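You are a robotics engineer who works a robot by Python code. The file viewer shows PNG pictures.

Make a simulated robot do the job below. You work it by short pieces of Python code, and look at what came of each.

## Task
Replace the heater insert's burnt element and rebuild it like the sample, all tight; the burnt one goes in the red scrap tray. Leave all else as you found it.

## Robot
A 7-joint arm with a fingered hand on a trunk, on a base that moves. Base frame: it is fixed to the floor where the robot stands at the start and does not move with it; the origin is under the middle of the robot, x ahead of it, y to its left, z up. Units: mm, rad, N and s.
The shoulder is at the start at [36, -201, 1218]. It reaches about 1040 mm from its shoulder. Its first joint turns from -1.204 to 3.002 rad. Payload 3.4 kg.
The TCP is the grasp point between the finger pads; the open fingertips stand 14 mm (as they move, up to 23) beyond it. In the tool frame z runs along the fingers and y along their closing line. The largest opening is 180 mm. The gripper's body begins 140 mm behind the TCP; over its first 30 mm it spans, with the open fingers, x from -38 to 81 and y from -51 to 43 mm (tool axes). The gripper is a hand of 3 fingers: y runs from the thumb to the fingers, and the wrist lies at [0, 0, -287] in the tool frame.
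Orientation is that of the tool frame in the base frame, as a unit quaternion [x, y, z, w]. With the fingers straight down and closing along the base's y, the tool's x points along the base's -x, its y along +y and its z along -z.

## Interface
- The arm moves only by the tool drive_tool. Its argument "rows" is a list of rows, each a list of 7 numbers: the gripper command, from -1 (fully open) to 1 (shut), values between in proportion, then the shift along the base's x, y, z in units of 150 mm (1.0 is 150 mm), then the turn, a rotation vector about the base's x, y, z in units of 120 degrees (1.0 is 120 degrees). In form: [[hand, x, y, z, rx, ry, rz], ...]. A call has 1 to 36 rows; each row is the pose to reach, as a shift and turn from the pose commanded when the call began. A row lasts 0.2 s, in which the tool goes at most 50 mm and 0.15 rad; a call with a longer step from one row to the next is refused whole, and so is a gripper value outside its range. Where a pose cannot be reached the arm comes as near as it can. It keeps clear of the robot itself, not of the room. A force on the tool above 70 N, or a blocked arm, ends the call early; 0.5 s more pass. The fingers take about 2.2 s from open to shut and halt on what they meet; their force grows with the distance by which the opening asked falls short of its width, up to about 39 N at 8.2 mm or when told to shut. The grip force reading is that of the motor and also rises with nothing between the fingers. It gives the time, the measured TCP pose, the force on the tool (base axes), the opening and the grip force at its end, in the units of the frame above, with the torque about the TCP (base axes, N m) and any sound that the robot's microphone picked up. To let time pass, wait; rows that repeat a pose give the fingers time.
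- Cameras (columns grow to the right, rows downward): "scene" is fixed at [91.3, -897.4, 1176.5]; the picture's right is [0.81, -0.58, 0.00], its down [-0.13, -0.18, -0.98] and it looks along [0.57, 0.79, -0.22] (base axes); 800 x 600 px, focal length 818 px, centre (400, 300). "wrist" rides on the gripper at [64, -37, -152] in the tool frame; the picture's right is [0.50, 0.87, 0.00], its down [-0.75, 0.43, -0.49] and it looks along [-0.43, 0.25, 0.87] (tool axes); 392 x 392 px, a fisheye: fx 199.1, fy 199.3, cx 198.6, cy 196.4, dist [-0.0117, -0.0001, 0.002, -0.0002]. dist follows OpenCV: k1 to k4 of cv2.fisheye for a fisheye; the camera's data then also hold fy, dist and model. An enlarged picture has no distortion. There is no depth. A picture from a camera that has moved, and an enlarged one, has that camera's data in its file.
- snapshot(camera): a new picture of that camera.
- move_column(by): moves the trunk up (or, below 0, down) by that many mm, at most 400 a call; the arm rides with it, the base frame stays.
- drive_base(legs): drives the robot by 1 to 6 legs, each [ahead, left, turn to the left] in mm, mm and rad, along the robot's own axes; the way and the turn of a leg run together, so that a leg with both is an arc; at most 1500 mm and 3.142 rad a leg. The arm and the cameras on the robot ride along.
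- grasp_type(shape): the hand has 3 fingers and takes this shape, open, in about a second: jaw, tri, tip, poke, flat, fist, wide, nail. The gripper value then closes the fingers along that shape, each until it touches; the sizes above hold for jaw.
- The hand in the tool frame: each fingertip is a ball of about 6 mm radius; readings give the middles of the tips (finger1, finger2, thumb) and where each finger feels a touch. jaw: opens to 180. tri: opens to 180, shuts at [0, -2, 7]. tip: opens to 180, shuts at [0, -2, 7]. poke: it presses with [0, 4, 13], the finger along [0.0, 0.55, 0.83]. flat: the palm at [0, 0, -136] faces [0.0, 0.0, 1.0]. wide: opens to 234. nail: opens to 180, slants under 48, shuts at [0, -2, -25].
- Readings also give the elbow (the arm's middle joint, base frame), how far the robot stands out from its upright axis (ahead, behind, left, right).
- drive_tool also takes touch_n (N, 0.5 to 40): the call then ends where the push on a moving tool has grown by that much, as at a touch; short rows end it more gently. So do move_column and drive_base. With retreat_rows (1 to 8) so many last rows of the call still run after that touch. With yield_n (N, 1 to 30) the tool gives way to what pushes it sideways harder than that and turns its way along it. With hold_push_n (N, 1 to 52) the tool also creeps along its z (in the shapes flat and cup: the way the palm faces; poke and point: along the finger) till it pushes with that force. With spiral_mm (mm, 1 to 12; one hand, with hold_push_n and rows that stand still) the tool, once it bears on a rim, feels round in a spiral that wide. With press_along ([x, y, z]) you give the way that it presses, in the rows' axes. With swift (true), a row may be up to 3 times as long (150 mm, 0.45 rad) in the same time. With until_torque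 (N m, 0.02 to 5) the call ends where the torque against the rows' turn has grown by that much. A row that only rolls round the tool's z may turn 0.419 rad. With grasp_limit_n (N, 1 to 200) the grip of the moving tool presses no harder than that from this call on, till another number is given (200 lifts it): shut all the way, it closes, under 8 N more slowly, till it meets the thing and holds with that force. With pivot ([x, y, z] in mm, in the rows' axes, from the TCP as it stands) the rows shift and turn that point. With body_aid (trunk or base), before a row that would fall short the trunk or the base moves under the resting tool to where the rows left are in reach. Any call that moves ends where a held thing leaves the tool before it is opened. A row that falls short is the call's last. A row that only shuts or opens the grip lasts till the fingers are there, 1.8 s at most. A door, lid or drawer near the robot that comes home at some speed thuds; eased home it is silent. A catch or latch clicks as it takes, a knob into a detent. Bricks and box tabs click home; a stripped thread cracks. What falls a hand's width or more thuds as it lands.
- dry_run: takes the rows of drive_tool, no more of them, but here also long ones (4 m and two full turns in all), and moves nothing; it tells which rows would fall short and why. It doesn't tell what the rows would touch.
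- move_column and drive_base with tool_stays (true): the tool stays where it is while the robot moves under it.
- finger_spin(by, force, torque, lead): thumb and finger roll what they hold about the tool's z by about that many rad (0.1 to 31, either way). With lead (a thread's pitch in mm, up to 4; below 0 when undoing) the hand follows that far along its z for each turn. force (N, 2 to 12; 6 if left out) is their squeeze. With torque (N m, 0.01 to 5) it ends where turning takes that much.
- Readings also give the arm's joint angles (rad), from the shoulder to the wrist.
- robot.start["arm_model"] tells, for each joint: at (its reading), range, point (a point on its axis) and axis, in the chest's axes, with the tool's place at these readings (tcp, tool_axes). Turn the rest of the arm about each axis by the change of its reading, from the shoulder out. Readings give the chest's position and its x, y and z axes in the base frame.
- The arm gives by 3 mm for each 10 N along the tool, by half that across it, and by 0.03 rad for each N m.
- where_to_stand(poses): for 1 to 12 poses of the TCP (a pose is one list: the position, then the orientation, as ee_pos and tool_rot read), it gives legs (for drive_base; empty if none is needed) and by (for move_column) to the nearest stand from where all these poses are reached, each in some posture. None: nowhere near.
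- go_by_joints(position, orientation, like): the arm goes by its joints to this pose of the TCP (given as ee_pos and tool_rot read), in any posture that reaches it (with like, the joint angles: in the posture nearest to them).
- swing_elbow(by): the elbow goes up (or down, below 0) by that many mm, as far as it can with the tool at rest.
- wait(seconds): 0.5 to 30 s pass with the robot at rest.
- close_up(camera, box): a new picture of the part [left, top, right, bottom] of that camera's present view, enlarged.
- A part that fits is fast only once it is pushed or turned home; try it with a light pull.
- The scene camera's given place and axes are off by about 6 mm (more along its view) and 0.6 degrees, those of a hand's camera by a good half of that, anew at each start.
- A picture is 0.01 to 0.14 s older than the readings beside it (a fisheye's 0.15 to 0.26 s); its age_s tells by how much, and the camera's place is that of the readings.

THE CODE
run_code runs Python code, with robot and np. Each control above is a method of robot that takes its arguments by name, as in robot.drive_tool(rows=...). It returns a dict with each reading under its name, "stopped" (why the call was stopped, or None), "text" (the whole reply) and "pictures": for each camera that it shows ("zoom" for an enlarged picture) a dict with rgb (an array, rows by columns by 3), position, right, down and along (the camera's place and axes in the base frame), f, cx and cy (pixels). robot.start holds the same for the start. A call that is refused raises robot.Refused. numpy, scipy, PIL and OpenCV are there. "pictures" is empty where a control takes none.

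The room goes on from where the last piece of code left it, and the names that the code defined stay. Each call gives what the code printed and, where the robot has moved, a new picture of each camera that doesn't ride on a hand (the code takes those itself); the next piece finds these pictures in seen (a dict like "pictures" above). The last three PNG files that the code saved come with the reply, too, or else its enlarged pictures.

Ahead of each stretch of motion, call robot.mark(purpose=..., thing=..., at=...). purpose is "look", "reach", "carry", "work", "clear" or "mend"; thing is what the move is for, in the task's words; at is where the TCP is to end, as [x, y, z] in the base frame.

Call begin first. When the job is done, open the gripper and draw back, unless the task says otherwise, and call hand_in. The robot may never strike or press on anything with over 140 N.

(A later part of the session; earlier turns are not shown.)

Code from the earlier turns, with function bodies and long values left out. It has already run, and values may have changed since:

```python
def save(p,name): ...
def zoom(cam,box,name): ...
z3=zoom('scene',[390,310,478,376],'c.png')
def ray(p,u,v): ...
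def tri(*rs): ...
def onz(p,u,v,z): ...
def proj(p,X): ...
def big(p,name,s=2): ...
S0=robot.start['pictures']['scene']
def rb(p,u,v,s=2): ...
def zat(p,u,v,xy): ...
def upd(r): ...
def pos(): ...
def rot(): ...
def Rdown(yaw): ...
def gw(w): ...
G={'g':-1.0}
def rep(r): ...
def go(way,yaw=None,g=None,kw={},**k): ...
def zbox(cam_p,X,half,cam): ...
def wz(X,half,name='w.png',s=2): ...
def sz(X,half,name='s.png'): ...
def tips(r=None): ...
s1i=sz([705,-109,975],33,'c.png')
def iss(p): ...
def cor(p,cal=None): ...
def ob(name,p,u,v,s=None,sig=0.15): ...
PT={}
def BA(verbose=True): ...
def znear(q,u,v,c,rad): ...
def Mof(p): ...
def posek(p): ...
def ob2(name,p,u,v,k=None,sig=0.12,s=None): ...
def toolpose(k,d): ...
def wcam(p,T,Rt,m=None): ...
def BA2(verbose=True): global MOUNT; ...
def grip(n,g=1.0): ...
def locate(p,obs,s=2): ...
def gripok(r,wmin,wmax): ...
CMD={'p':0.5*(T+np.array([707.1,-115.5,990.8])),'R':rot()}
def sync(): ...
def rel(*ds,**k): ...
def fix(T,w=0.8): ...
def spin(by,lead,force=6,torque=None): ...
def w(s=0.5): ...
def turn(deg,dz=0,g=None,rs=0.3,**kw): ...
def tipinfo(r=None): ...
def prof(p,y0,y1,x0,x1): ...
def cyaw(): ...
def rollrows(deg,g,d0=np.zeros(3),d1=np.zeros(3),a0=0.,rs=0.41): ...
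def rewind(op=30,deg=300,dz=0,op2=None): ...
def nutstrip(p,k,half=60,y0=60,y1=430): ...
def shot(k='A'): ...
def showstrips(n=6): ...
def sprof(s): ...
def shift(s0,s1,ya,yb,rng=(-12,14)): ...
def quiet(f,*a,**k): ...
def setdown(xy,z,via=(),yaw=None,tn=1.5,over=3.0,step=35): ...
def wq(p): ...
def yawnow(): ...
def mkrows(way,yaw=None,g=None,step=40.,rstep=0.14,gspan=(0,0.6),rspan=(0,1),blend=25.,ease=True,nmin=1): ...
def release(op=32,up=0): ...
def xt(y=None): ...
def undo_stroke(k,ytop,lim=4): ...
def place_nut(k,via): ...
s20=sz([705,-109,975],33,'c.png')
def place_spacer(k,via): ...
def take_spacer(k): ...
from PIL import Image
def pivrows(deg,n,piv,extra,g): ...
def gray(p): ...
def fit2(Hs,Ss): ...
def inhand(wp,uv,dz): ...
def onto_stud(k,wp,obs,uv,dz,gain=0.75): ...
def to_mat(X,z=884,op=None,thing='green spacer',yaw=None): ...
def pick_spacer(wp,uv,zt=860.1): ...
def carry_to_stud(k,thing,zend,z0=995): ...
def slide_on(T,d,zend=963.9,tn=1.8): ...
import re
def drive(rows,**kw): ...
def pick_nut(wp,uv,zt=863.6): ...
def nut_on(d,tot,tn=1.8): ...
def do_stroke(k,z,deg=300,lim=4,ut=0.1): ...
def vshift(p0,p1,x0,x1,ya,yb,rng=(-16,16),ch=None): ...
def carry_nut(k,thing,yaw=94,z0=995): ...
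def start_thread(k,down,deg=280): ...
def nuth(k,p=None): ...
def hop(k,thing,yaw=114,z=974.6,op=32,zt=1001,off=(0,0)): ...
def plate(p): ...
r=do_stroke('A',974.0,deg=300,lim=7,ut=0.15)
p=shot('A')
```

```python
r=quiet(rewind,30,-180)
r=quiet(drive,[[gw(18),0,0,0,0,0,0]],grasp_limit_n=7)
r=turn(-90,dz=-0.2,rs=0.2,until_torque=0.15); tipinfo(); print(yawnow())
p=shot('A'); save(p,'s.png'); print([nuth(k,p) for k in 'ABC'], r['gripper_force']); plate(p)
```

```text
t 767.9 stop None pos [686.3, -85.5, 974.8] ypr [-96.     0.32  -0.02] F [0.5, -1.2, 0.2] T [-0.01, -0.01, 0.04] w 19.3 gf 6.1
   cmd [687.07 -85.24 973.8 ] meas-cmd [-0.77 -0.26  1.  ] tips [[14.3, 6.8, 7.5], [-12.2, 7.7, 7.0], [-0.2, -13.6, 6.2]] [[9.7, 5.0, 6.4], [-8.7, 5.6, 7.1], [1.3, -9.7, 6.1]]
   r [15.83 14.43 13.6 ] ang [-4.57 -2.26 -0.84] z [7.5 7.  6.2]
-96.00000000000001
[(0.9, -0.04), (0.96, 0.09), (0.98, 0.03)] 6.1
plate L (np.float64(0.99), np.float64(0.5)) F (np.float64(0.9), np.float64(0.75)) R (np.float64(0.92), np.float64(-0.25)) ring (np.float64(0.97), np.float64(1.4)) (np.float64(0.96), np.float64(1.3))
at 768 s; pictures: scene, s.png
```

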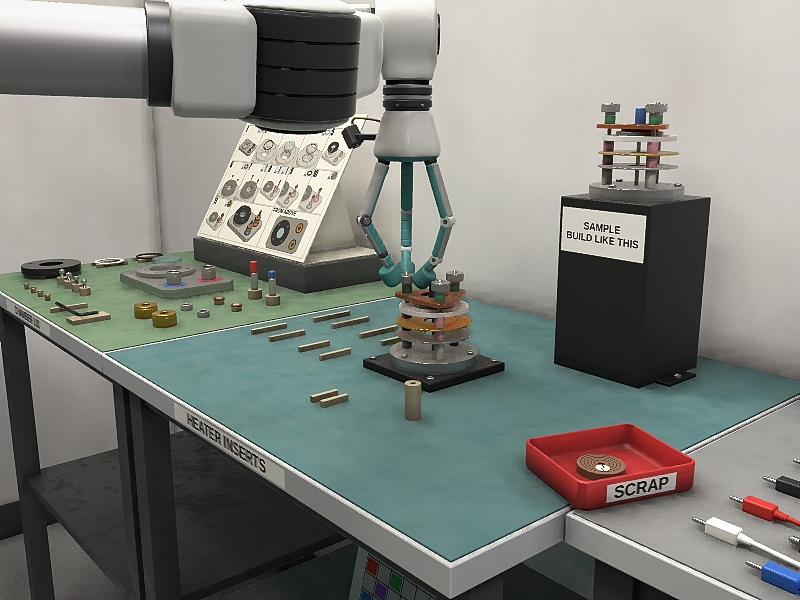

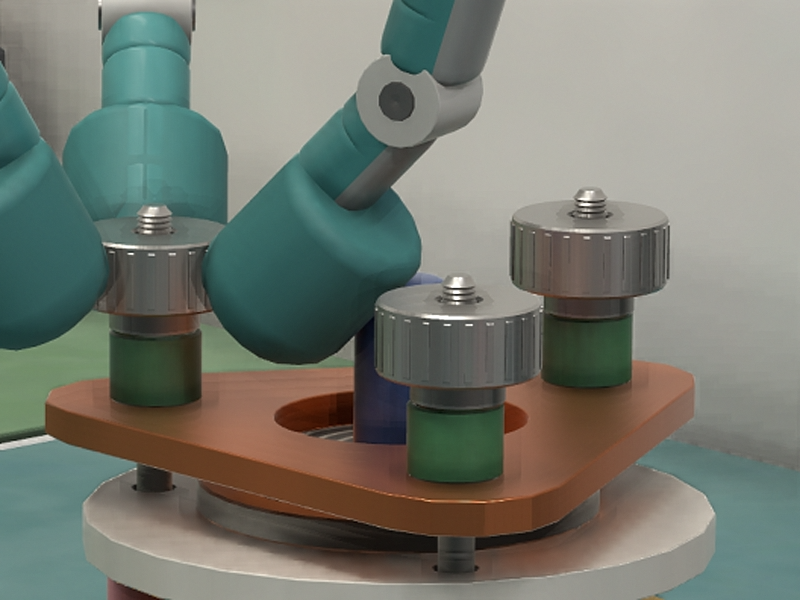

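```python
ref=shot('A')
def firm(k,y0=-44,deg=46,lim=17,ut=0.3,off=3.0,z=974.2,wind=True):
    P=np.array([PT[k][0],PT[k][1],z]); tgt=P-off*xt(y0)
    if wind:
        d=tgt-CMD['p']; dy=y0-yawnow()
        n=max(2,int(np.ceil(abs(np.radians(dy))/0.36)),int(np.ceil(np.linalg.norm(d)/1.2)))
        rows=[[gw(32),0,0,0,0,0,0]]+[[gw(32),*(d*i/n/150),0,0,dy*i/n/120] for i in range(1,n+1)]
        r=quiet(drive,rows,grasp_limit_n=7)
    r=quiet(drive,[[1,0,0,0,0,0,0]],grasp_limit_n=7); rad,ang,zz=tipinfo(); print('   ',r['ee_pos'],r['force'],r['gripper_force'])
    if rad.mean()<=13.3: print('bad grip'); return r
    d=P-CMD['p']
    rows=[[1,*(d*s/150),0,0,-deg*s/120] for s in (0.5,1)]
    r=drive(rows,grasp_limit_n=lim,until_torque=ut); tipinfo(); print('yaw',yawnow(), r.get('sound'))
    return r
r=firm('A')
p=shot('A'); save(p,'s.png')
print('A vs ref',vshift(ref,p,125,180,235,260),vshift(ref,p,125,180,305,345),'vs orig',vshift(s1i,p,125,180,235,260),vshift(s1i,ref,125,180,235,260)); plate(p)
```

```text
r [19.33 11.15 13.  ] ang [3.61 0.45 0.  ] z [7.3 6.3 7.9]
    [690.7, -89.3, 975.6] [-0.9, -1.7, -0.1] 5.2
t 772.7 stop None pos [687.1, -90.4, 973.7] ypr [-89.68   0.16  -0.32] F [-4.3, -6.3, -0.4] T [-0.08, 0.04, 0.08] w 16.5 gf 17.1
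   cmd [687.17 -85.44 974.2 ] meas-cmd [-0.07 -4.96 -0.5 ] tips [[15.8, 8.1, 6.4], [-7.7, 4.0, 6.2], [-0.1, -11.6, 5.8]] [[13.1, 7.6, 7.4], [-5.8, 3.5, 6.5], [1.0, -9.3, 5.6]]
   r [17.76  8.68 11.6 ] ang [-2.86  2.55 -0.49] z [6.4 6.2 5.8]
yaw -90.00000000000001 None
A vs ref (np.float64(0.92), np.float64(-0.75)) (np.float64(0.89), np.float64(-0.55)) vs orig (np.float64(0.94), np.float64(-0.65)) (np.float64(0.98), np.float64(0.1))
plate L (np.float64(0.99), np.float64(-0.45)) F (np.float64(0.9), np.float64(0.75)) R (np.float64(0.93), np.float64(-0.3)) ring (np.float64(0.96), np.float64(1.25)) (np.float64(0.95), np.float64(1.4))
at 773 s; pictures: scene, s.png
```

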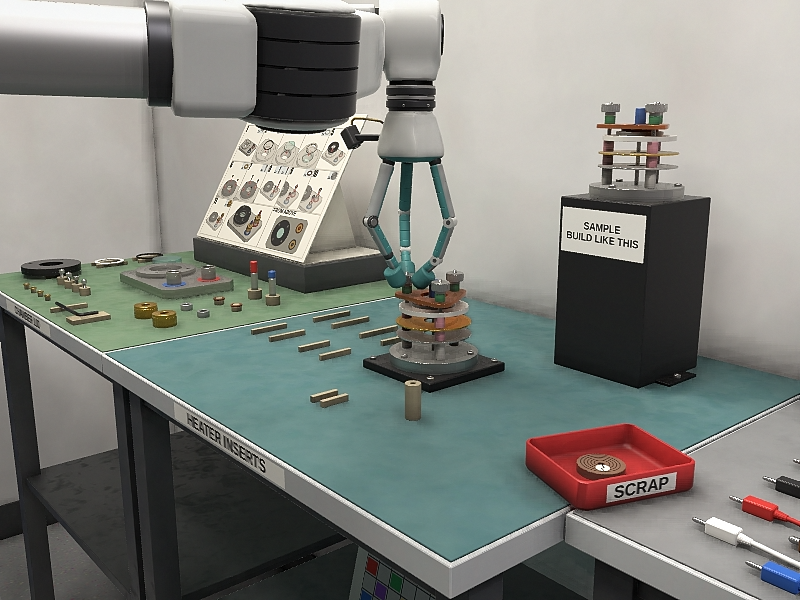

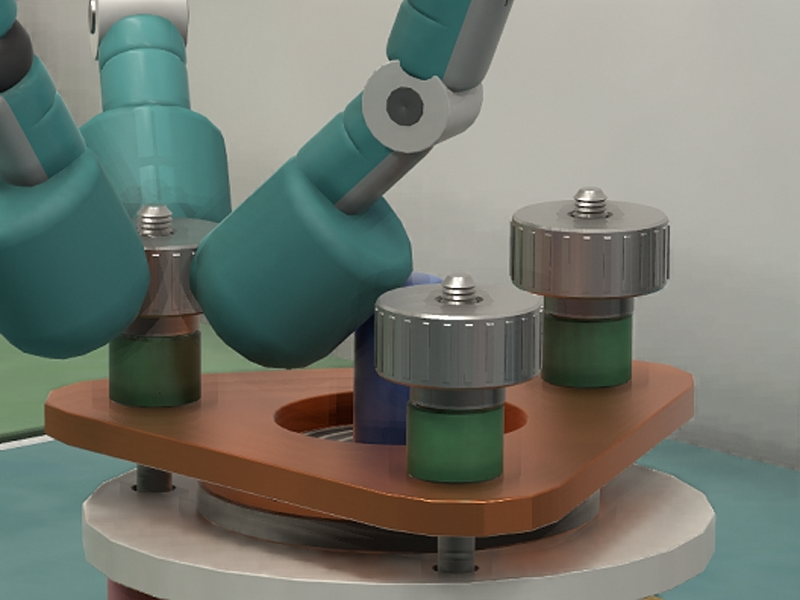

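```python
def hA(p,p0=None): 
    p0=p0 or s1i
    return [vshift(p0,p,140,170,235,260,rng=(-8,8)),vshift(p0,p,135,175,305,345,rng=(-8,8))]
ref=shot('A')
r=firm('A',off=1.2,ut=0.25)
p=shot('A'); save(p,'s.png')
print('A vs ref',hA(p,ref),'vs orig',hA(p)); plate(p)
```

```text
r [16.73 13.71 14.8 ] ang [-2.21  0.26  1.16] z [7.5 7.  5.9]
    [687.4, -87.6, 976.3] [0.5, -0.6, -0.9] 4.7
t 778.6 stop None pos [687.1, -87.3, 975.0] ypr [-90.08   0.49  -0.16] F [-0.4, -2.2, 0.5] T [-0.02, 0.03, 0.09] w 18.8 gf 17.0
   cmd [687.17 -85.44 974.2 ] meas-cmd [-0.07 -1.86  0.8 ] tips [[14.0, 6.5, 7.1], [-11.0, 5.6, 5.9], [-0.4, -12.5, 6.2]] [[11.1, 3.8, 7.1], [-7.2, 5.5, 6.3], [0.2, -9.7, 5.4]]
   r [15.44 12.34 12.51] ang [-5.1   3.02 -1.83] z [7.1 5.9 6.2]
yaw -89.99999999999999 None
A vs ref [(np.float64(0.88), np.float64(-0.55)), (np.float64(0.66), np.float64(-1.15))] vs orig [(np.float64(0.95), np.float64(-1.3)), (np.float64(0.72), np.float64(-1.7))]
plate L (np.float64(0.99), np.float64(-1.35)) F (np.float64(0.9), np.float64(0.7)) R (np.float64(0.94), np.float64(-0.25)) ring (np.float64(0.94), np.float64(1.2)) (np.float64(0.94), np.float64(1.5))
at 779 s; pictures: scene, s.png
```

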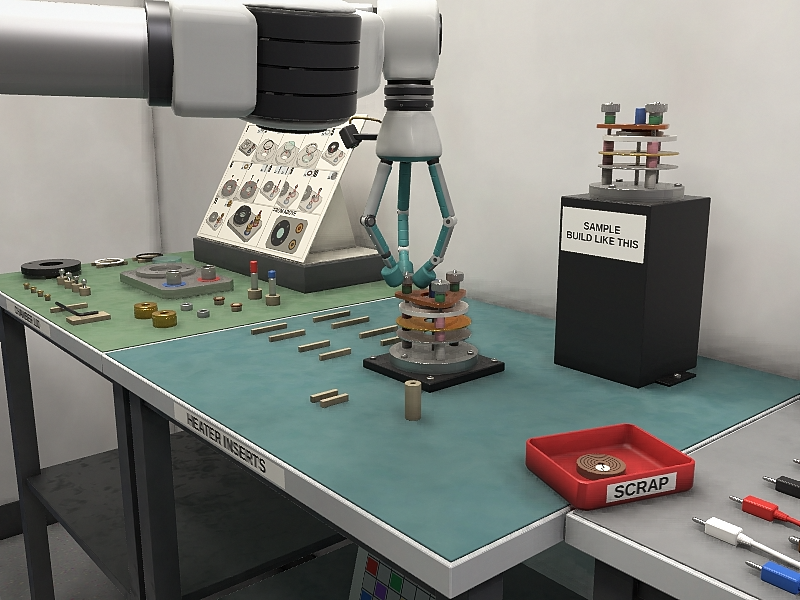

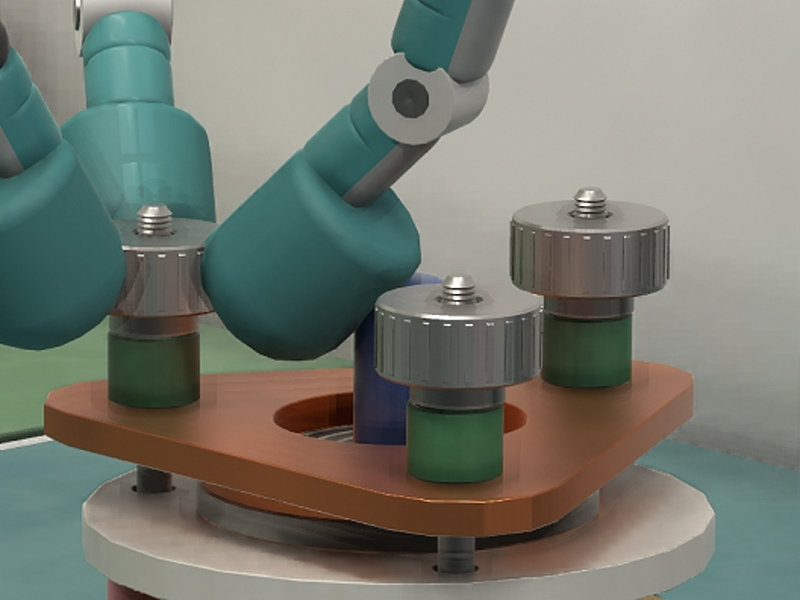

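```python
r=hop('B','thumb nut on the near right stud',yaw=36,z=974.0)
robot.mark(purpose='work',thing='thumb nut on the near right stud, tighten',at=[692,-147,974])
def hB(p,p0=None):
    p0=p0 or s1i
    return [vshift(p0,p,445,475,308,335,rng=(-8,8)),vshift(p0,p,440,475,378,415,rng=(-8,8))]
def hC(p,p0=None):
    p0=p0 or s1i
    return [vshift(p0,p,575,605,220,246,rng=(-8,8)),vshift(p0,p,572,608,288,326,rng=(-8,8))]
ref=shot('B'); print('before: A',hA(ref),'B',hB(ref),'C',hC(ref))
r=quiet(drive,[[1,0,0,0,0,0,0]],grasp_limit_n=7); rad,ang,zz=tipinfo(); print(r['ee_pos'],r['force'])
if rad.mean()>13.3:
    r=turn(-126,dz=-0.2,rs=0.38,grasp_limit_n=14,until_torque=0.22); tipinfo(); print(yawnow())
p=shot('B'); save(p,'s.png'); print('B',hB(p),'C',hC(p)); plate(p)
```

```text
t 783.5 stop None pos [691.3, -147.7, 974.1] ypr [36.    0.29  0.22] F [0.0, -0.2, -0.1] T [0.03, -0.03, -0.06] w 30.6 gf 0.0
   cmd [ 691.98 -147.19  974.  ] meas-cmd [-0.68 -0.51  0.1 ] tips [[19.4, 11.5, 6.7], [-18.7, 9.9, 7.1], [-0.1, -21.9, 6.2]] [None, [-28.3, 15.7, 6.7], None]
before: A [(np.float64(0.98), np.float64(-1.3)), (np.float64(0.74), np.float64(-2.45))] B [(np.float64(0.82), np.float64(1.2)), (np.float64(0.88), np.float64(0.75))] C [(np.float64(0.92), np.float64(0.4)), (np.float64(0.76), np.float64(-0.3))]
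   r [15.52 15.13 13.8 ] ang [ 1.03 -1.48  0.83] z [7.2 7.2 6.7]
[692.4, -148.5, 973.7] [0.7, 0.3, 0.4]
t 786.7 stop None pos [692.2, -148.3, 973.8] ypr [-90.16   0.49  -0.  ] F [1.0, -0.3, -1.0] T [-0.03, 0.0, 0.03] w 17.0 gf 13.7
   cmd [ 691.98 -147.19  973.8 ] meas-cmd [ 0.22 -1.11  0.  ] tips [[13.2, 6.6, 7.3], [-12.7, 8.4, 6.4], [0.2, -13.8, 6.7]] [[10.0, 3.6, 7.0], [-8.0, 5.5, 7.1], [0.2, -9.8, 6.9]]
   r [14.76 15.23 13.8 ] ang [-3.43 -3.48  0.83] z [7.3 6.4 6.7]
-90.00000000000001
B [(np.float64(0.78), np.float64(-1.25)), (np.float64(0.91), np.float64(-1.1))] C [(np.float64(0.95), np.float64(0.35)), (np.float64(0.22), np.float64(-1.75))]
plate L (np.float64(0.99), np.float64(-1.65)) F (np.float64(0.94), np.float64(-1.25)) R (np.float64(0.2), np.float64(-0.2)) ring (np.float64(0.9), np.float64(0.5)) (np.float64(0.94), np.float64(0.75))
at 787 s; pictures: scene, s.png
```

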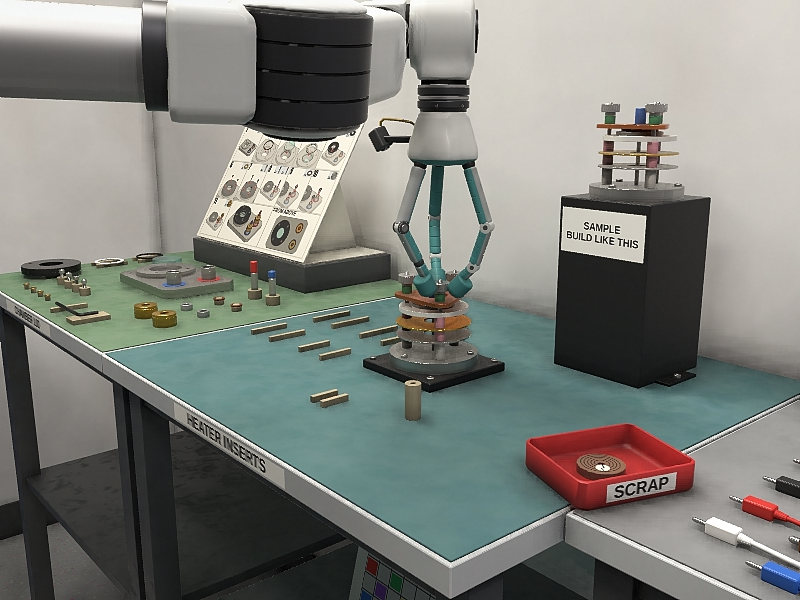

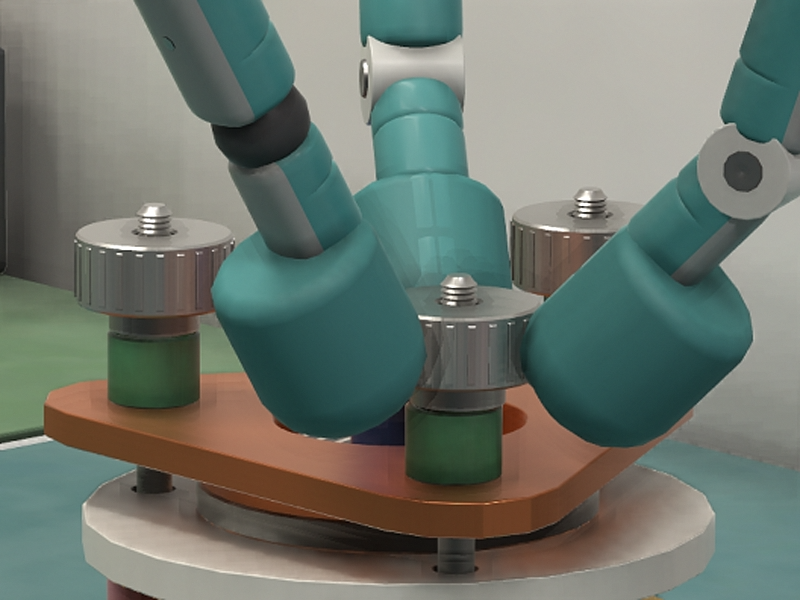

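```python
ref=p
r=turn(-90,dz=-0.2,rs=0.27,until_torque=0.18); tipinfo(); print(yawnow(), r.get('sound'))
p=shot('B'); save(p,'s.png')
print('B',vshift(s1i,p,485,515,280,335,rng=(-8,8)),vshift(s1i,p,485,515,365,400,rng=(-8,8))); plate(p)
```

```text
t 788.6 stop None pos [691.9, -146.3, 973.2] ypr [-179.89    0.     -0.11] F [-0.7, 3.8, 0.3] T [0.02, 0.03, 0.01] w 16.8 gf 13.5
   cmd [ 691.98 -147.19  973.6 ] meas-cmd [-0.08  0.89 -0.4 ] tips [[13.1, 4.6, 7.8], [-13.3, 8.1, 6.8], [-0.2, -11.6, 5.8]] [[10.0, 3.9, 6.4], [-9.7, 5.8, 7.0], [-1.0, -8.4, 5.8]]
   r [13.88 15.57 11.6 ] ang [-10.65  -1.34  -0.99] z [7.8 6.8 5.8]
-180.0 None
B (np.float64(0.93), np.float64(-2.15)) (np.float64(0.8), np.float64(-1.6))
plate L (np.float64(0.99), np.float64(-1.6)) F (np.float64(0.87), np.float64(-2.0)) R (np.float64(0.28), np.float64(-0.5)) ring (np.float64(0.97), np.float64(0.05)) (np.float64(0.79), np.float64(1.35))
at 789 s; pictures: scene, s.png
```

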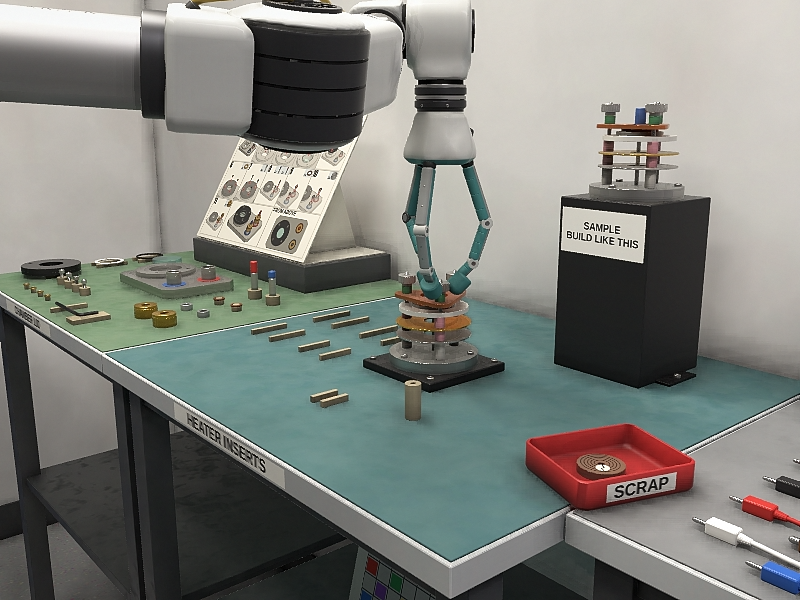

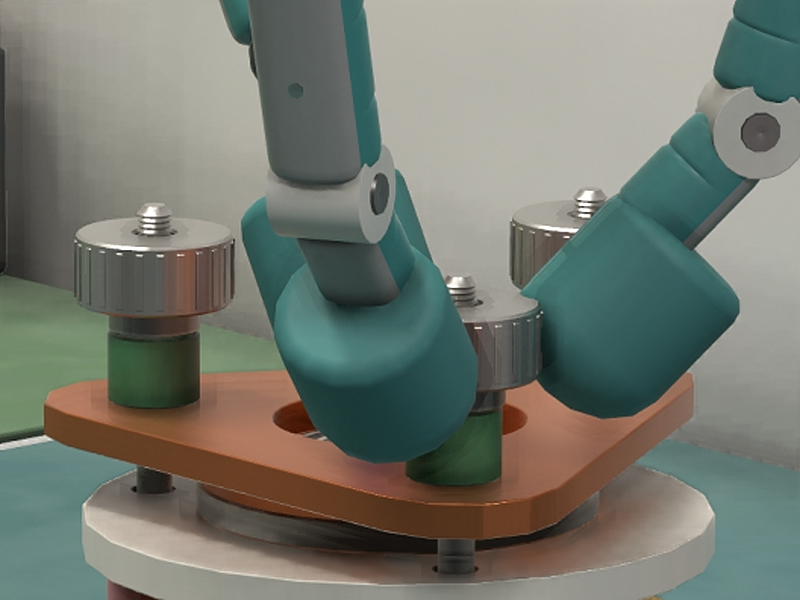

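```python
print(r['text'])
pics=[(k,v) for k,v in globals().items() if re.fullmatch(r's\d+[a-z]?|z\d*[a-z]?|p\d+',k) and isinstance(v,dict) and 'rgb' in v]
for k,v in pics[:30]:
    try: print(k,v['rgb'].shape,round(v['f']),np.round(proj(cor(v),np.array([707.5,-115,930]))),np.round(v['position']))
    except Exception as e: print(k,'err')
```

```text
t: 788.6
ee_pos: [691.9, -146.3, 973.2]
tool_rot: [1.0, 0.001, 0.0, -0.001]
force: [-0.7, 3.8, 0.3]
wrist_torque: [0.02, 0.03, 0.01]
width: 16.8
gripper_force: 13.5
shape: tip
fingertips: [[13.1, 4.6, 7.8], [-13.3, 8.1, 6.8], [-0.2, -11.6, 5.8]]
touch: [[10.0, 3.9, 6.4], [-9.7, 5.8, 7.0], [-1.0, -8.4, 5.8]]
joint angles: [1.517, 0.48, -1.323, 1.384, 1.442, -1.749, 2.45]
elbow: [386.3, -351.2, 1205.0]
joints allow a turn about the tool's z of: [0.524, -5.411]
trunk travel left (down, up): [-336.0, 206.0]
robot x, y, heading: [0.9, 1.3, -0.0]
stands out: [777.0, 256.0, 239.0, 435.0]
chest position: [18.1, -4.2, 1231.0]
chest axes: [[0.9989, 0.0003, -0.0474], [-0.0002, 1.0, 0.0026], [0.0474, -0.0026, 0.9989]]
z1 (600, 800, 3) 7437 [398. 429.] [  91. -897. 1176.]
z2 (600, 800, 3) 7437 [-1439.  1938.] [  91. -897. 1176.]
z3 (600, 800, 3) 7437 [398.  -7.] [  91. -897. 1176.]
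ze (600, 800, 3) 8180 [3037. -333.] [  91. -897. 1176.]
zi (600, 800, 3) 3506 [395. 232.] [  91. -897. 1176.]
za (600, 800, 3) 4674 [ 793. -204.] [  91. -897. 1176.]
zb (600, 800, 3) 3272 [-305. -323.] [  91. -897. 1176.]
s2 (600, 800, 3) 6135 [368. 497.] [  91. -897. 1176.]
s3 (600, 800, 3) 6135 [368. 444.] [  91. -897. 1176.]
zf (600, 800, 3) 3272 [1735. 1237.] [  91. -897. 1176.]
s1f (600, 800, 3) 5454 [412. 848.] [  91. -897. 1176.]
s1i (600, 800, 3) 7437 [398. 548.] [  91. -897. 1176.]
s4 (600, 800, 3) 3500 [380. 566.] [  91. -897. 1176.]
s5 (600, 800, 3) 3776 [383. 278.] [  91. -897. 1176.]
s6 (600, 800, 3) 6135 [368. 557.] [  91. -897. 1176.]
s7 (600, 800, 3) 7437 [361. 611.] [  91. -897. 1176.]
s8 (600, 800, 3) 7437 [607. 557.] [  91. -897. 1176.]
s9 (600, 800, 3) 7437 [607. 520.] [  91. -897. 1176.]
s10 (600, 800, 3) 7437 [607. 520.] [  91. -897. 1176.]
s11 (600, 800, 3) 7437 [607. 520.] [  91. -897. 1176.]
s12 (600, 800, 3) 7437 [607. 520.] [  91. -897. 1176.]
s13 (600, 800, 3) 7437 [398. 548.] [  91. -897. 1176.]
s14 (600, 800, 3) 7437 [607. 520.] [  91. -897. 1176.]
s15 (600, 800, 3) 7437 [398. 548.] [  91. -897. 1176.]
s16 (600, 800, 3) 7437 [398. 548.] [  91. -897. 1176.]
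s17 (600, 800, 3) 7437 [398. 548.] [  91. -897. 1176.]
s18 (600, 800, 3) 7437 [398. 548.] [  91. -897. 1176.]
s19 (600, 800, 3) 7437 [398. 548.] [  91. -897. 1176.]
s20 (600, 800, 3) 7437 [398. 548.] [  91. -897. 1176.]
s21 (600, 800, 3) 7437 [1288. -307.] [  91. -897. 1176.]
at 789 s; pictures: none, as the robot has not moved
```

```python
def f2(t): return '%.2f(%.2f)'%(t[1],t[0])
def stackm(p):
    return 'A '+f2(vshift(s1i,p,120,150,235,260,rng=(-8,30)))+' B '+f2(vshift(s1i,p,400,430,308,335,rng=(-8,30)))+' C '+f2(vshift(s1i,p,575,605,220,246,rng=(-8,30)))+' | plL '+f2(vshift(s1i,p,60,100,425,460))+' plF '+f2(vshift(s1i,p,440,480,490,545))+' plR '+f2(vshift(s1i,p,620,670,395,470))+' | ring '+f2(vshift(s1i,p,300,400,540,600))+' '+f2(vshift(s1i,p,640,700,500,590))+' '+f2(vshift(s1i,p,95,140,500,590))+' el '+f2(vshift(s1i,p,220,280,490,560))
for k,v in pics:
    if abs(v['f']-7437)<3 and np.abs(np.array(proj(cor(v),np.array([707.5,-115,930])))-[398,548]).max()<1.5:
        print(k,stackm(v))
print('now',stackm(p))
```

```text
s1i A -0.00(1.00) B -0.00(1.00) C -0.00(1.00) | plL 0.00(1.00) plF 0.00(1.00) plR 0.00(1.00) | ring 0.00(1.00) 0.00(1.00) 0.00(1.00) el 0.00(1.00)
s13 A 23.00(0.26) B -0.35(0.99) C -0.00(0.95) | plL 0.10(0.99) plF 0.25(0.99) plR -0.25(0.93) | ring -0.40(0.96) -0.25(0.95) -0.25(0.96) el 0.30(0.97)
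s15 A 1.15(0.98) B -0.40(0.92) C -0.00(0.96) | plL -0.10(0.99) plF 0.15(1.00) plR -0.35(0.94) | ring -0.25(0.98) -0.30(0.93) 0.20(0.90) el 0.35(0.99)
s16 A 0.50(0.97) B -0.20(0.97) C -0.05(0.99) | plL -0.30(0.99) plF 0.25(0.99) plR -0.35(0.92) | ring -0.15(0.98) -0.30(0.95) 0.25(0.92) el 0.25(0.98)
s17 A 1.00(0.26) B -0.35(0.97) C -0.00(0.98) | plL 0.50(0.99) plF 0.10(1.00) plR -0.60(0.92) | ring 0.00(0.98) -0.35(0.90) 0.50(0.93) el 0.30(0.97)
s18 A 1.75(0.96) B -0.30(0.98) C -0.05(0.99) | plL 0.90(0.99) plF 0.20(0.99) plR -0.40(0.93) | ring 0.00(0.99) -0.35(0.95) 0.40(0.93) el 0.50(0.98)
s19 A 6.50(0.95) B -0.35(0.95) C -0.00(0.96) | plL 3.10(0.99) plF -0.15(0.98) plR -0.75(0.92) | ring 0.00(0.99) -0.60(0.93) 0.55(0.89) el 0.65(0.97)
s20 A 27.55(0.51) B 22.00(0.66) C -5.75(0.52) | plL 1.35(1.00) plF 0.05(1.00) plR 0.50(0.91) | ring 1.10(0.97) 0.70(0.94) 0.45(0.99) el 0.50(0.99)
s112 A 27.55(0.51) B 23.35(0.59) C 27.55(0.56) | plL 3.50(0.95) plF 1.50(0.97) plR 0.65(0.85) | ring 2.45(0.91) 2.30(0.97) 2.65(0.93) el 2.60(0.96)
s115 A 10.65(0.20) B 23.00(0.63) C 27.45(0.57) | plL 3.50(0.95) plF 1.40(0.96) plR 0.60(0.89) | ring 2.20(0.94) 1.80(0.97) 2.60(0.93) el 1.65(0.95)
s116 A 13.00(0.23) B 22.90(0.61) C 27.45(0.56) | plL 3.50(0.95) plF 1.40(0.96) plR 0.55(0.88) | ring 2.15(0.93) 2.15(0.97) 2.50(0.92) el 2.35(0.94)
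s117 A -5.75(0.17) B 23.00(0.77) C 27.50(0.56) | plL 3.50(0.95) plF 1.40(0.96) plR 0.60(0.86) | ring 2.45(0.97) 1.70(0.97) 2.55(0.86) el 1.60(0.95)
s122 A 4.65(1.00) B -3.35(0.45) C 2.40(0.43) | plL 3.55(0.95) plF 1.40(0.94) plR 0.65(0.84) | ring 1.65(0.90) 9.40(0.74) 2.55(0.97) el 2.70(0.97)
s125 A 4.65(1.00) B 4.80(0.96) C 27.45(0.69) | plL 3.55(0.96) plF 1.45(0.97) plR 0.60(0.91) | ring 2.60(0.94) 1.60(0.93) 2.50(0.96) el 2.45(0.94)
s126 A 4.65(1.00) B 4.85(0.97) C 23.30(0.36) | plL 3.50(0.96) plF 1.40(0.97) plR 0.60(0.88) | ring 2.55(0.94) 0.50(0.63) 2.45(0.96) el 2.45(0.95)
now A -1.30(0.99) B -4.00(-0.03) C 1.20(0.65) | plL -1.60(0.99) plF -2.00(0.87) plR -0.50(0.28) | ring 0.05(0.97) 1.35(0.79) -0.65(0.96) el -0.60(0.96)
at 789 s; pictures: none, as the robot has not moved
```

```python
save(s20,'s.png')
def samecrop(q):
    # present scene view re-projected into the stored zoom q
    c=cor(q) if False else q
    box=[]
    Sx=S0
    ds=[(0,0),(799,599)]
    for u,v in ds:
        d=np.array(c['along'])+np.array(c['right'])*(u-c['cx'])/c['f']+np.array(c['down'])*(v-c['cy'])/c['f']
        box+= [Sx['cx']+Sx['f']*(d@np.array(Sx['right']))/(d@np.array(Sx['along'])),Sx['cy']+Sx['f']*(d@np.array(Sx['down']))/(d@np.array(Sx['along']))]
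    return box
for k in ['z1','z3','zi','s5','s3']:
    print(k,np.round(samecrop(globals()[k]),2))
b=[int(round(x)) for x in samecrop(z3)]
n3=robot.close_up(camera='scene',box=b)['pictures']['zoom']; print(n3['f'],z3['f'],n3['cx'],z3['cx'],n3['cy'],z3['cy'])
Image.fromarray(np.vstack([z3['rgb'],n3['rgb']])).save('a.png')
```

```text
z1 [390.06 262.02 477.95 327.91]
z3 [390.06 310.02 477.95 375.91]
zi [341.73 255.02 528.16 394.78]
s5 [350.9  249.02 524.01 378.8 ]
s3 [384.73 250.03 491.26 329.89]
7436.6 7436.6 90.9 90.9 -90.9 -90.9
at 789 s; pictures: s.png, a.png
```

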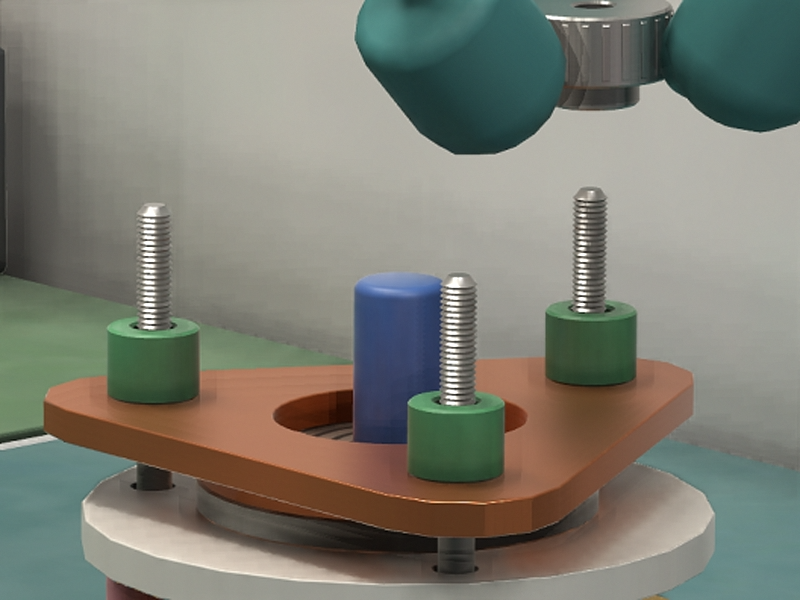

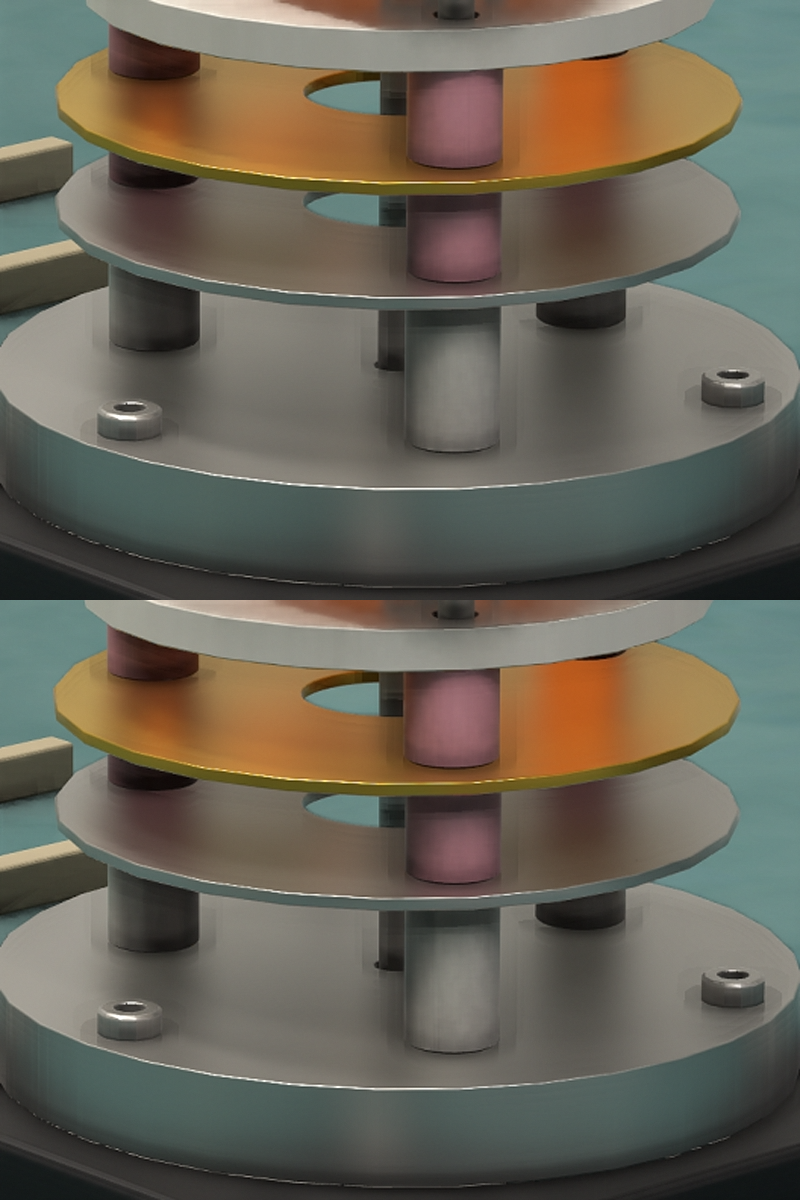

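```python
LOG=[]
_upd0=upd
def upd(r):
    LOG.append(r['text'])
    ex=[k for k in r if k not in ['stopped','text','t','ee_pos','tool_rot','force','wrist_torque','width','gripper_force','shape','fingertips','touch','joint angles','elbow',"joints allow a turn about the tool's z of",'trunk travel left (down, up)','robot x, y, heading','stands out','chest position','chest axes','pictures','mean force']]
    if ex: 
        import sys; sys.stderr.write('EXTRA %s\n'%{k:r[k] for k in ex}); EXTRA.append({k:r[k] for k in ex})
    return _upd0(r)
EXTRA=[]
r=hop('C','thumb nut on the far stud',yaw=94,z=974.0,op=30)
robot.mark(purpose='work',thing='thumb nut on the far stud, tighten',at=[743,-112,974])
ref=shot('C'); print(stackm(ref)); print(hB(ref))
r=quiet(drive,[[1,0,0,0,0,0,0]],grasp_limit_n=7); rad,ang,zz=tipinfo(); print(r['ee_pos'],r['force'],r['wrist_torque'])
if rad.mean()>13.3:
    r=turn(-70,dz=-0.15,rs=0.21,grasp_limit_n=15,until_torque=0.1); tipinfo(); print(yawnow())
p=shot('C'); save(p,'s.png'); print(stackm(p)); print(hC(p),EXTRA)
```

```text
t 795.6 stop None pos [741.0, -112.6, 974.9] ypr [94.05  0.15  0.33] F [0.3, -0.5, 0.5] T [-0.02, 0.02, 0.0] w 30.7 gf 0.1
   cmd [ 743.17 -111.97  974.  ] meas-cmd [-2.17 -0.63  0.9 ] tips [[17.8, 9.9, 7.2], [-18.7, 11.3, 6.9], [0.1, -20.7, 7.3]] None
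A -1.20(0.98) B -1.75(0.97) C -0.10(0.29) | plL -1.60(0.99) plF -2.25(0.90) plR -1.65(0.87) | ring -0.30(0.96) -5.45(0.43) -2.55(0.96) el -1.50(0.97)
[(np.float64(0.97), np.float64(-1.65)), (np.float64(0.96), np.float64(-1.95))]
   r [13.34 14.05 16.3 ] ang [-1.32  1.06 -1.41] z [7.1 6.8 6.6]
[741.4, -112.3, 974.4] [0.3, 0.9, 0.4] [-0.02, 0.0, 0.0]
t 798.9 stop None pos [742.2, -112.1, 974.6] ypr [23.9   0.27  0.41] F [-0.6, -0.9, -0.3] T [0.03, 0.01, 0.07] w 18.1 gf 15.5
   cmd [ 743.17 -111.97  973.85] meas-cmd [-0.97 -0.13  0.75] tips [[11.6, 6.3, 7.7], [-12.3, 8.3, 7.3], [-0.5, -13.5, 6.5]] [[7.9, 6.0, 6.2], [-9.1, 6.1, 6.8], [-1.0, -11.3, 6.1]]
   r [13.2  14.84 13.51] ang [-1.49 -4.01 -2.12] z [7.7 7.3 6.5]
23.99999999999995
A -1.30(0.99) B -1.95(0.94) C -0.40(0.91) | plL -1.40(0.99) plF -2.00(0.92) plR -1.60(0.92) | ring 0.40(0.95) 1.40(0.90) -0.55(0.98) el -0.65(0.97)
[(np.float64(0.91), np.float64(-0.4)), (np.float64(0.97), np.float64(-0.5))] []
at 799 s; pictures: scene, s.png
```

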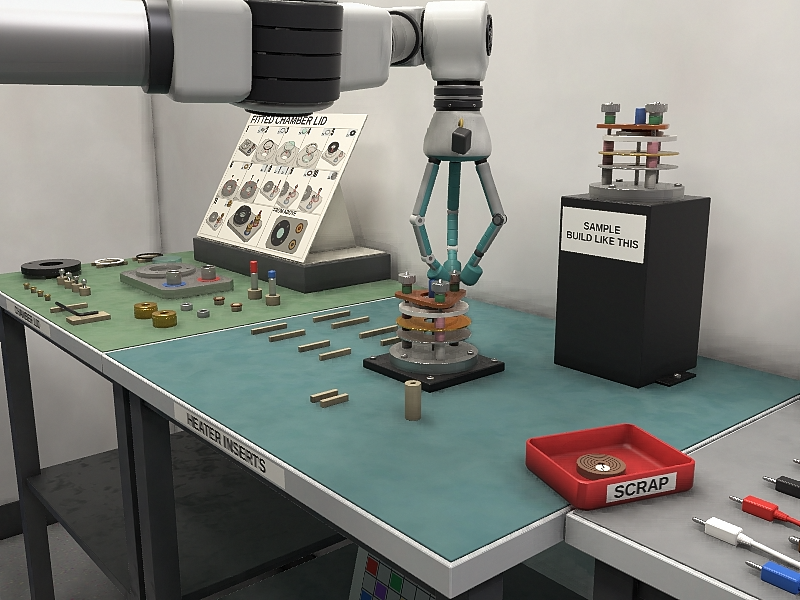

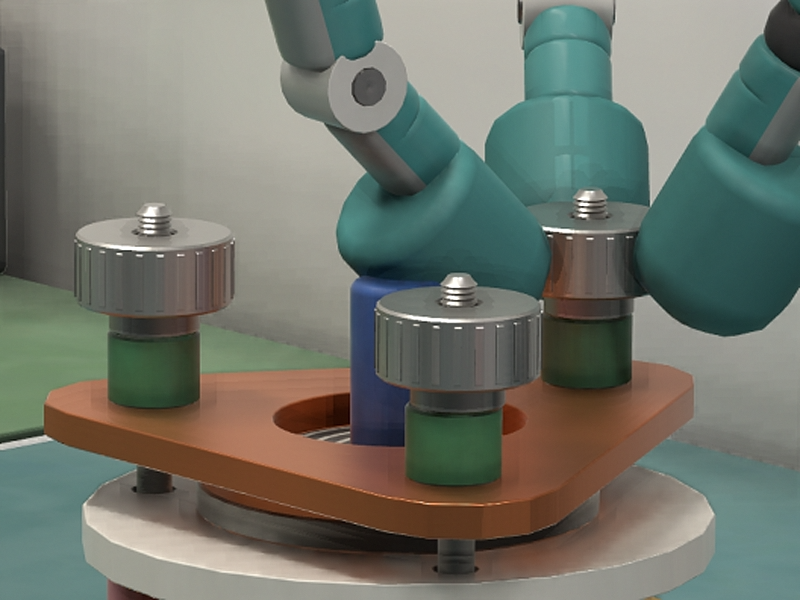

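```python
r=turn(-114,dz=-0.2,rs=0.40,grasp_limit_n=16,until_torque=0.2); tipinfo(); print(yawnow())
p=shot('C'); save(p,'s.png'); print(stackm(p)); print(hC(p),EXTRA)
```

```text
t 800.6 stop None pos [741.6, -114.0, 974.0] ypr [-90.16   0.32  -0.16] F [-9.1, -3.6, -0.8] T [0.01, 0.05, -0.03] w 15.8 gf 15.9
   cmd [ 743.17 -111.97  973.65] meas-cmd [-1.57 -2.03  0.35] tips [[-13.7, 7.9, -1.3], [-11.2, -3.0, 4.6], [-0.4, -13.1, 5.9]] [None, [-8.7, -2.3, 4.3], [-0.5, -9.3, 4.8]]
   r [15.81 11.59 13.11] ang [120.03  45.    -1.75] z [-1.3  4.6  5.9]
-90.00000000000003
A -1.30(0.99) B -1.90(0.93) C -1.90(0.89) | plL -1.25(0.99) plF -1.55(0.98) plR -0.45(0.84) | ring 1.10(0.96) 0.40(0.83) -0.35(0.99) el -0.55(0.97)
[(np.float64(0.89), np.float64(-1.9)), (np.float64(0.95), np.float64(-2.35))] []
at 801 s; pictures: scene, s.png
```

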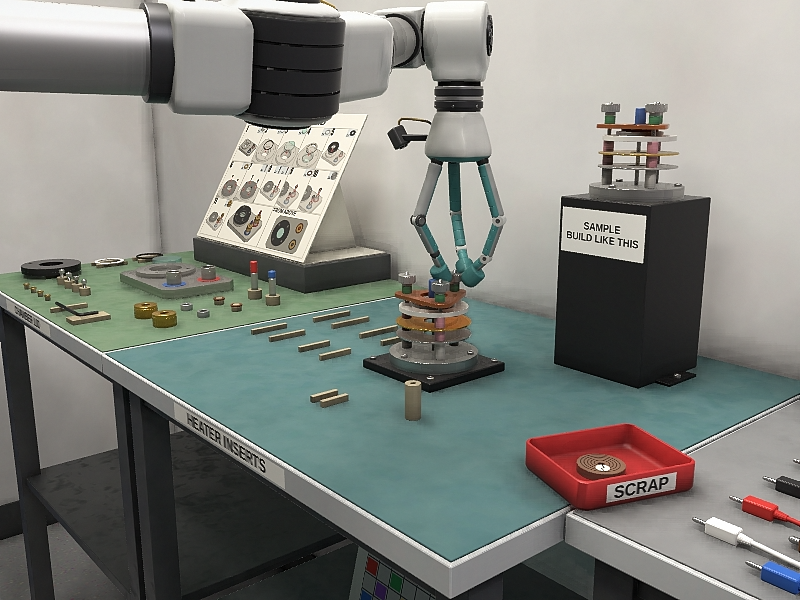

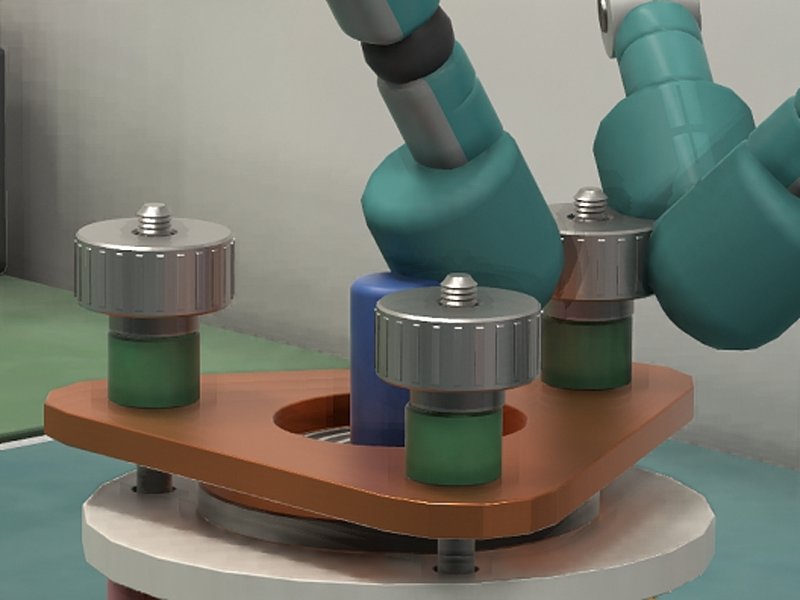

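```python
robot.mark(purpose='mend',thing='thumb nut on the far stud, grip anew',at=[743,-112,974])
r=drive([[gw(30),0,0,0,0,0,0]],grasp_limit_n=7); tipinfo()
ref=shot('C'); print(stackm(ref),hC(ref)); save(ref,'a.png')
robot.mark(purpose='work',thing='thumb nut on the far stud, tighten',at=[743,-112,974])
def firm(k,y0=-44,deg=46,lim=17,ut=0.3,off=1.0,z=974.0,op=30):
    P=np.array([PT[k][0],PT[k][1],z]); tgt=P-off*xt(y0)
    d=tgt-CMD['p']; dy=y0-yawnow()
    if abs(dy)>1:
        n=max(2,int(np.ceil(abs(np.radians(dy))/0.36)),int(np.ceil(np.linalg.norm(d)/1.2)))
        rows=([[gw(op),0,0,0,0,0,0]] if G['g']>gw(28) else [])+[[gw(op),*(d*i/n/150),0,0,dy*i/n/120] for i in range(1,n+1)]
        r=quiet(drive,rows,grasp_limit_n=7)
    r=quiet(drive,[[1,0,0,0,0,0,0]],grasp_limit_n=7); rad,ang,zz=tipinfo(); print('   ',r['ee_pos'],r['force'],r['wrist_torque'],r['gripper_force'])
    if rad.mean()<=13.3 or np.abs(ang).max()>20: print('bad grip'); return r
    d=P-CMD['p']
    rows=[[1,*(d*s/150),0,0,-deg*s/120] for s in (0.5,1)]
    r=drive(rows,grasp_limit_n=lim,until_torque=ut); tipinfo(); print('yaw',yawnow())
    return r
r=firm('C',ut=0.15)
p=shot('C'); save(p,'s.png'); print(stackm(p)); print(hC(p),hC(p,ref),EXTRA)
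```

```text
t 802.8 stop None pos [741.1, -120.0, 983.3] ypr [-90.97   0.57   0.4 ] F [-2.8, -12.7, 17.0] T [0.09, -0.1, -0.04] w 29.4 gf 0.1
   cmd [ 743.17 -111.97  973.65] meas-cmd [-2.07 -8.03  9.65] tips [[14.2, 8.9, 4.8], [-18.0, 10.9, 6.8], [0.3, -21.2, 7.9]] [[14.5, 7.0, 12.1], None, None]
   r [16.76 21.04 21.2 ] ang [ 2.08 -1.2   0.81] z [4.8 6.8 7.9]
A -1.30(0.99) B -1.95(0.92) C -1.85(0.84) | plL -1.25(0.99) plF -1.55(0.98) plR -3.55(0.85) | ring 1.20(0.96) 0.30(0.89) -0.30(0.99) el -0.55(0.97) [(np.float64(0.84), np.float64(-1.85)), (np.float64(0.95), np.float64(-2.35))]
   r [18.13 12.76 12.1 ] ang [-0.61 -5.43 -0.95] z [6.7 7.3 6.7]
    [744.6, -114.0, 974.6] [-0.8, -1.0, 0.8] [-0.02, -0.01, 0.01] 4.7
t 807.5 stop None pos [739.3, -115.6, 974.1] ypr [-89.84   0.16  -0.16] F [-10.7, -3.2, -0.5] T [-0.01, 0.05, 0.13] w 15.5 gf 16.8
   cmd [ 743.27 -112.17  974.  ] meas-cmd [-3.97 -3.43  0.1 ] tips [[18.1, 4.5, 5.2], [-10.4, 2.9, 5.8], [0.7, -8.7, 6.9]] [[14.1, 3.1, 6.1], [-5.5, 3.0, 5.7], [0.7, -6.2, 5.7]]
   r [18.65 10.8   8.73] ang [-16.04  14.42   4.6 ] z [5.2 5.8 6.9]
yaw -90.00000000000001
A -1.30(0.99) B -1.90(0.95) C -1.70(0.95) | plL -1.25(0.99) plF -1.55(0.97) plR -2.65(0.83) | ring 1.15(0.96) 0.35(0.85) -0.35(0.99) el -0.55(0.97)
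[(np.float64(0.95), np.float64(-1.7)), (np.float64(0.94), np.float64(-2.15))] [(np.float64(0.82), np.float64(-0.0)), (np.float64(0.98), np.float64(0.2))] []
at 808 s; pictures: scene, a.png, s.png
```

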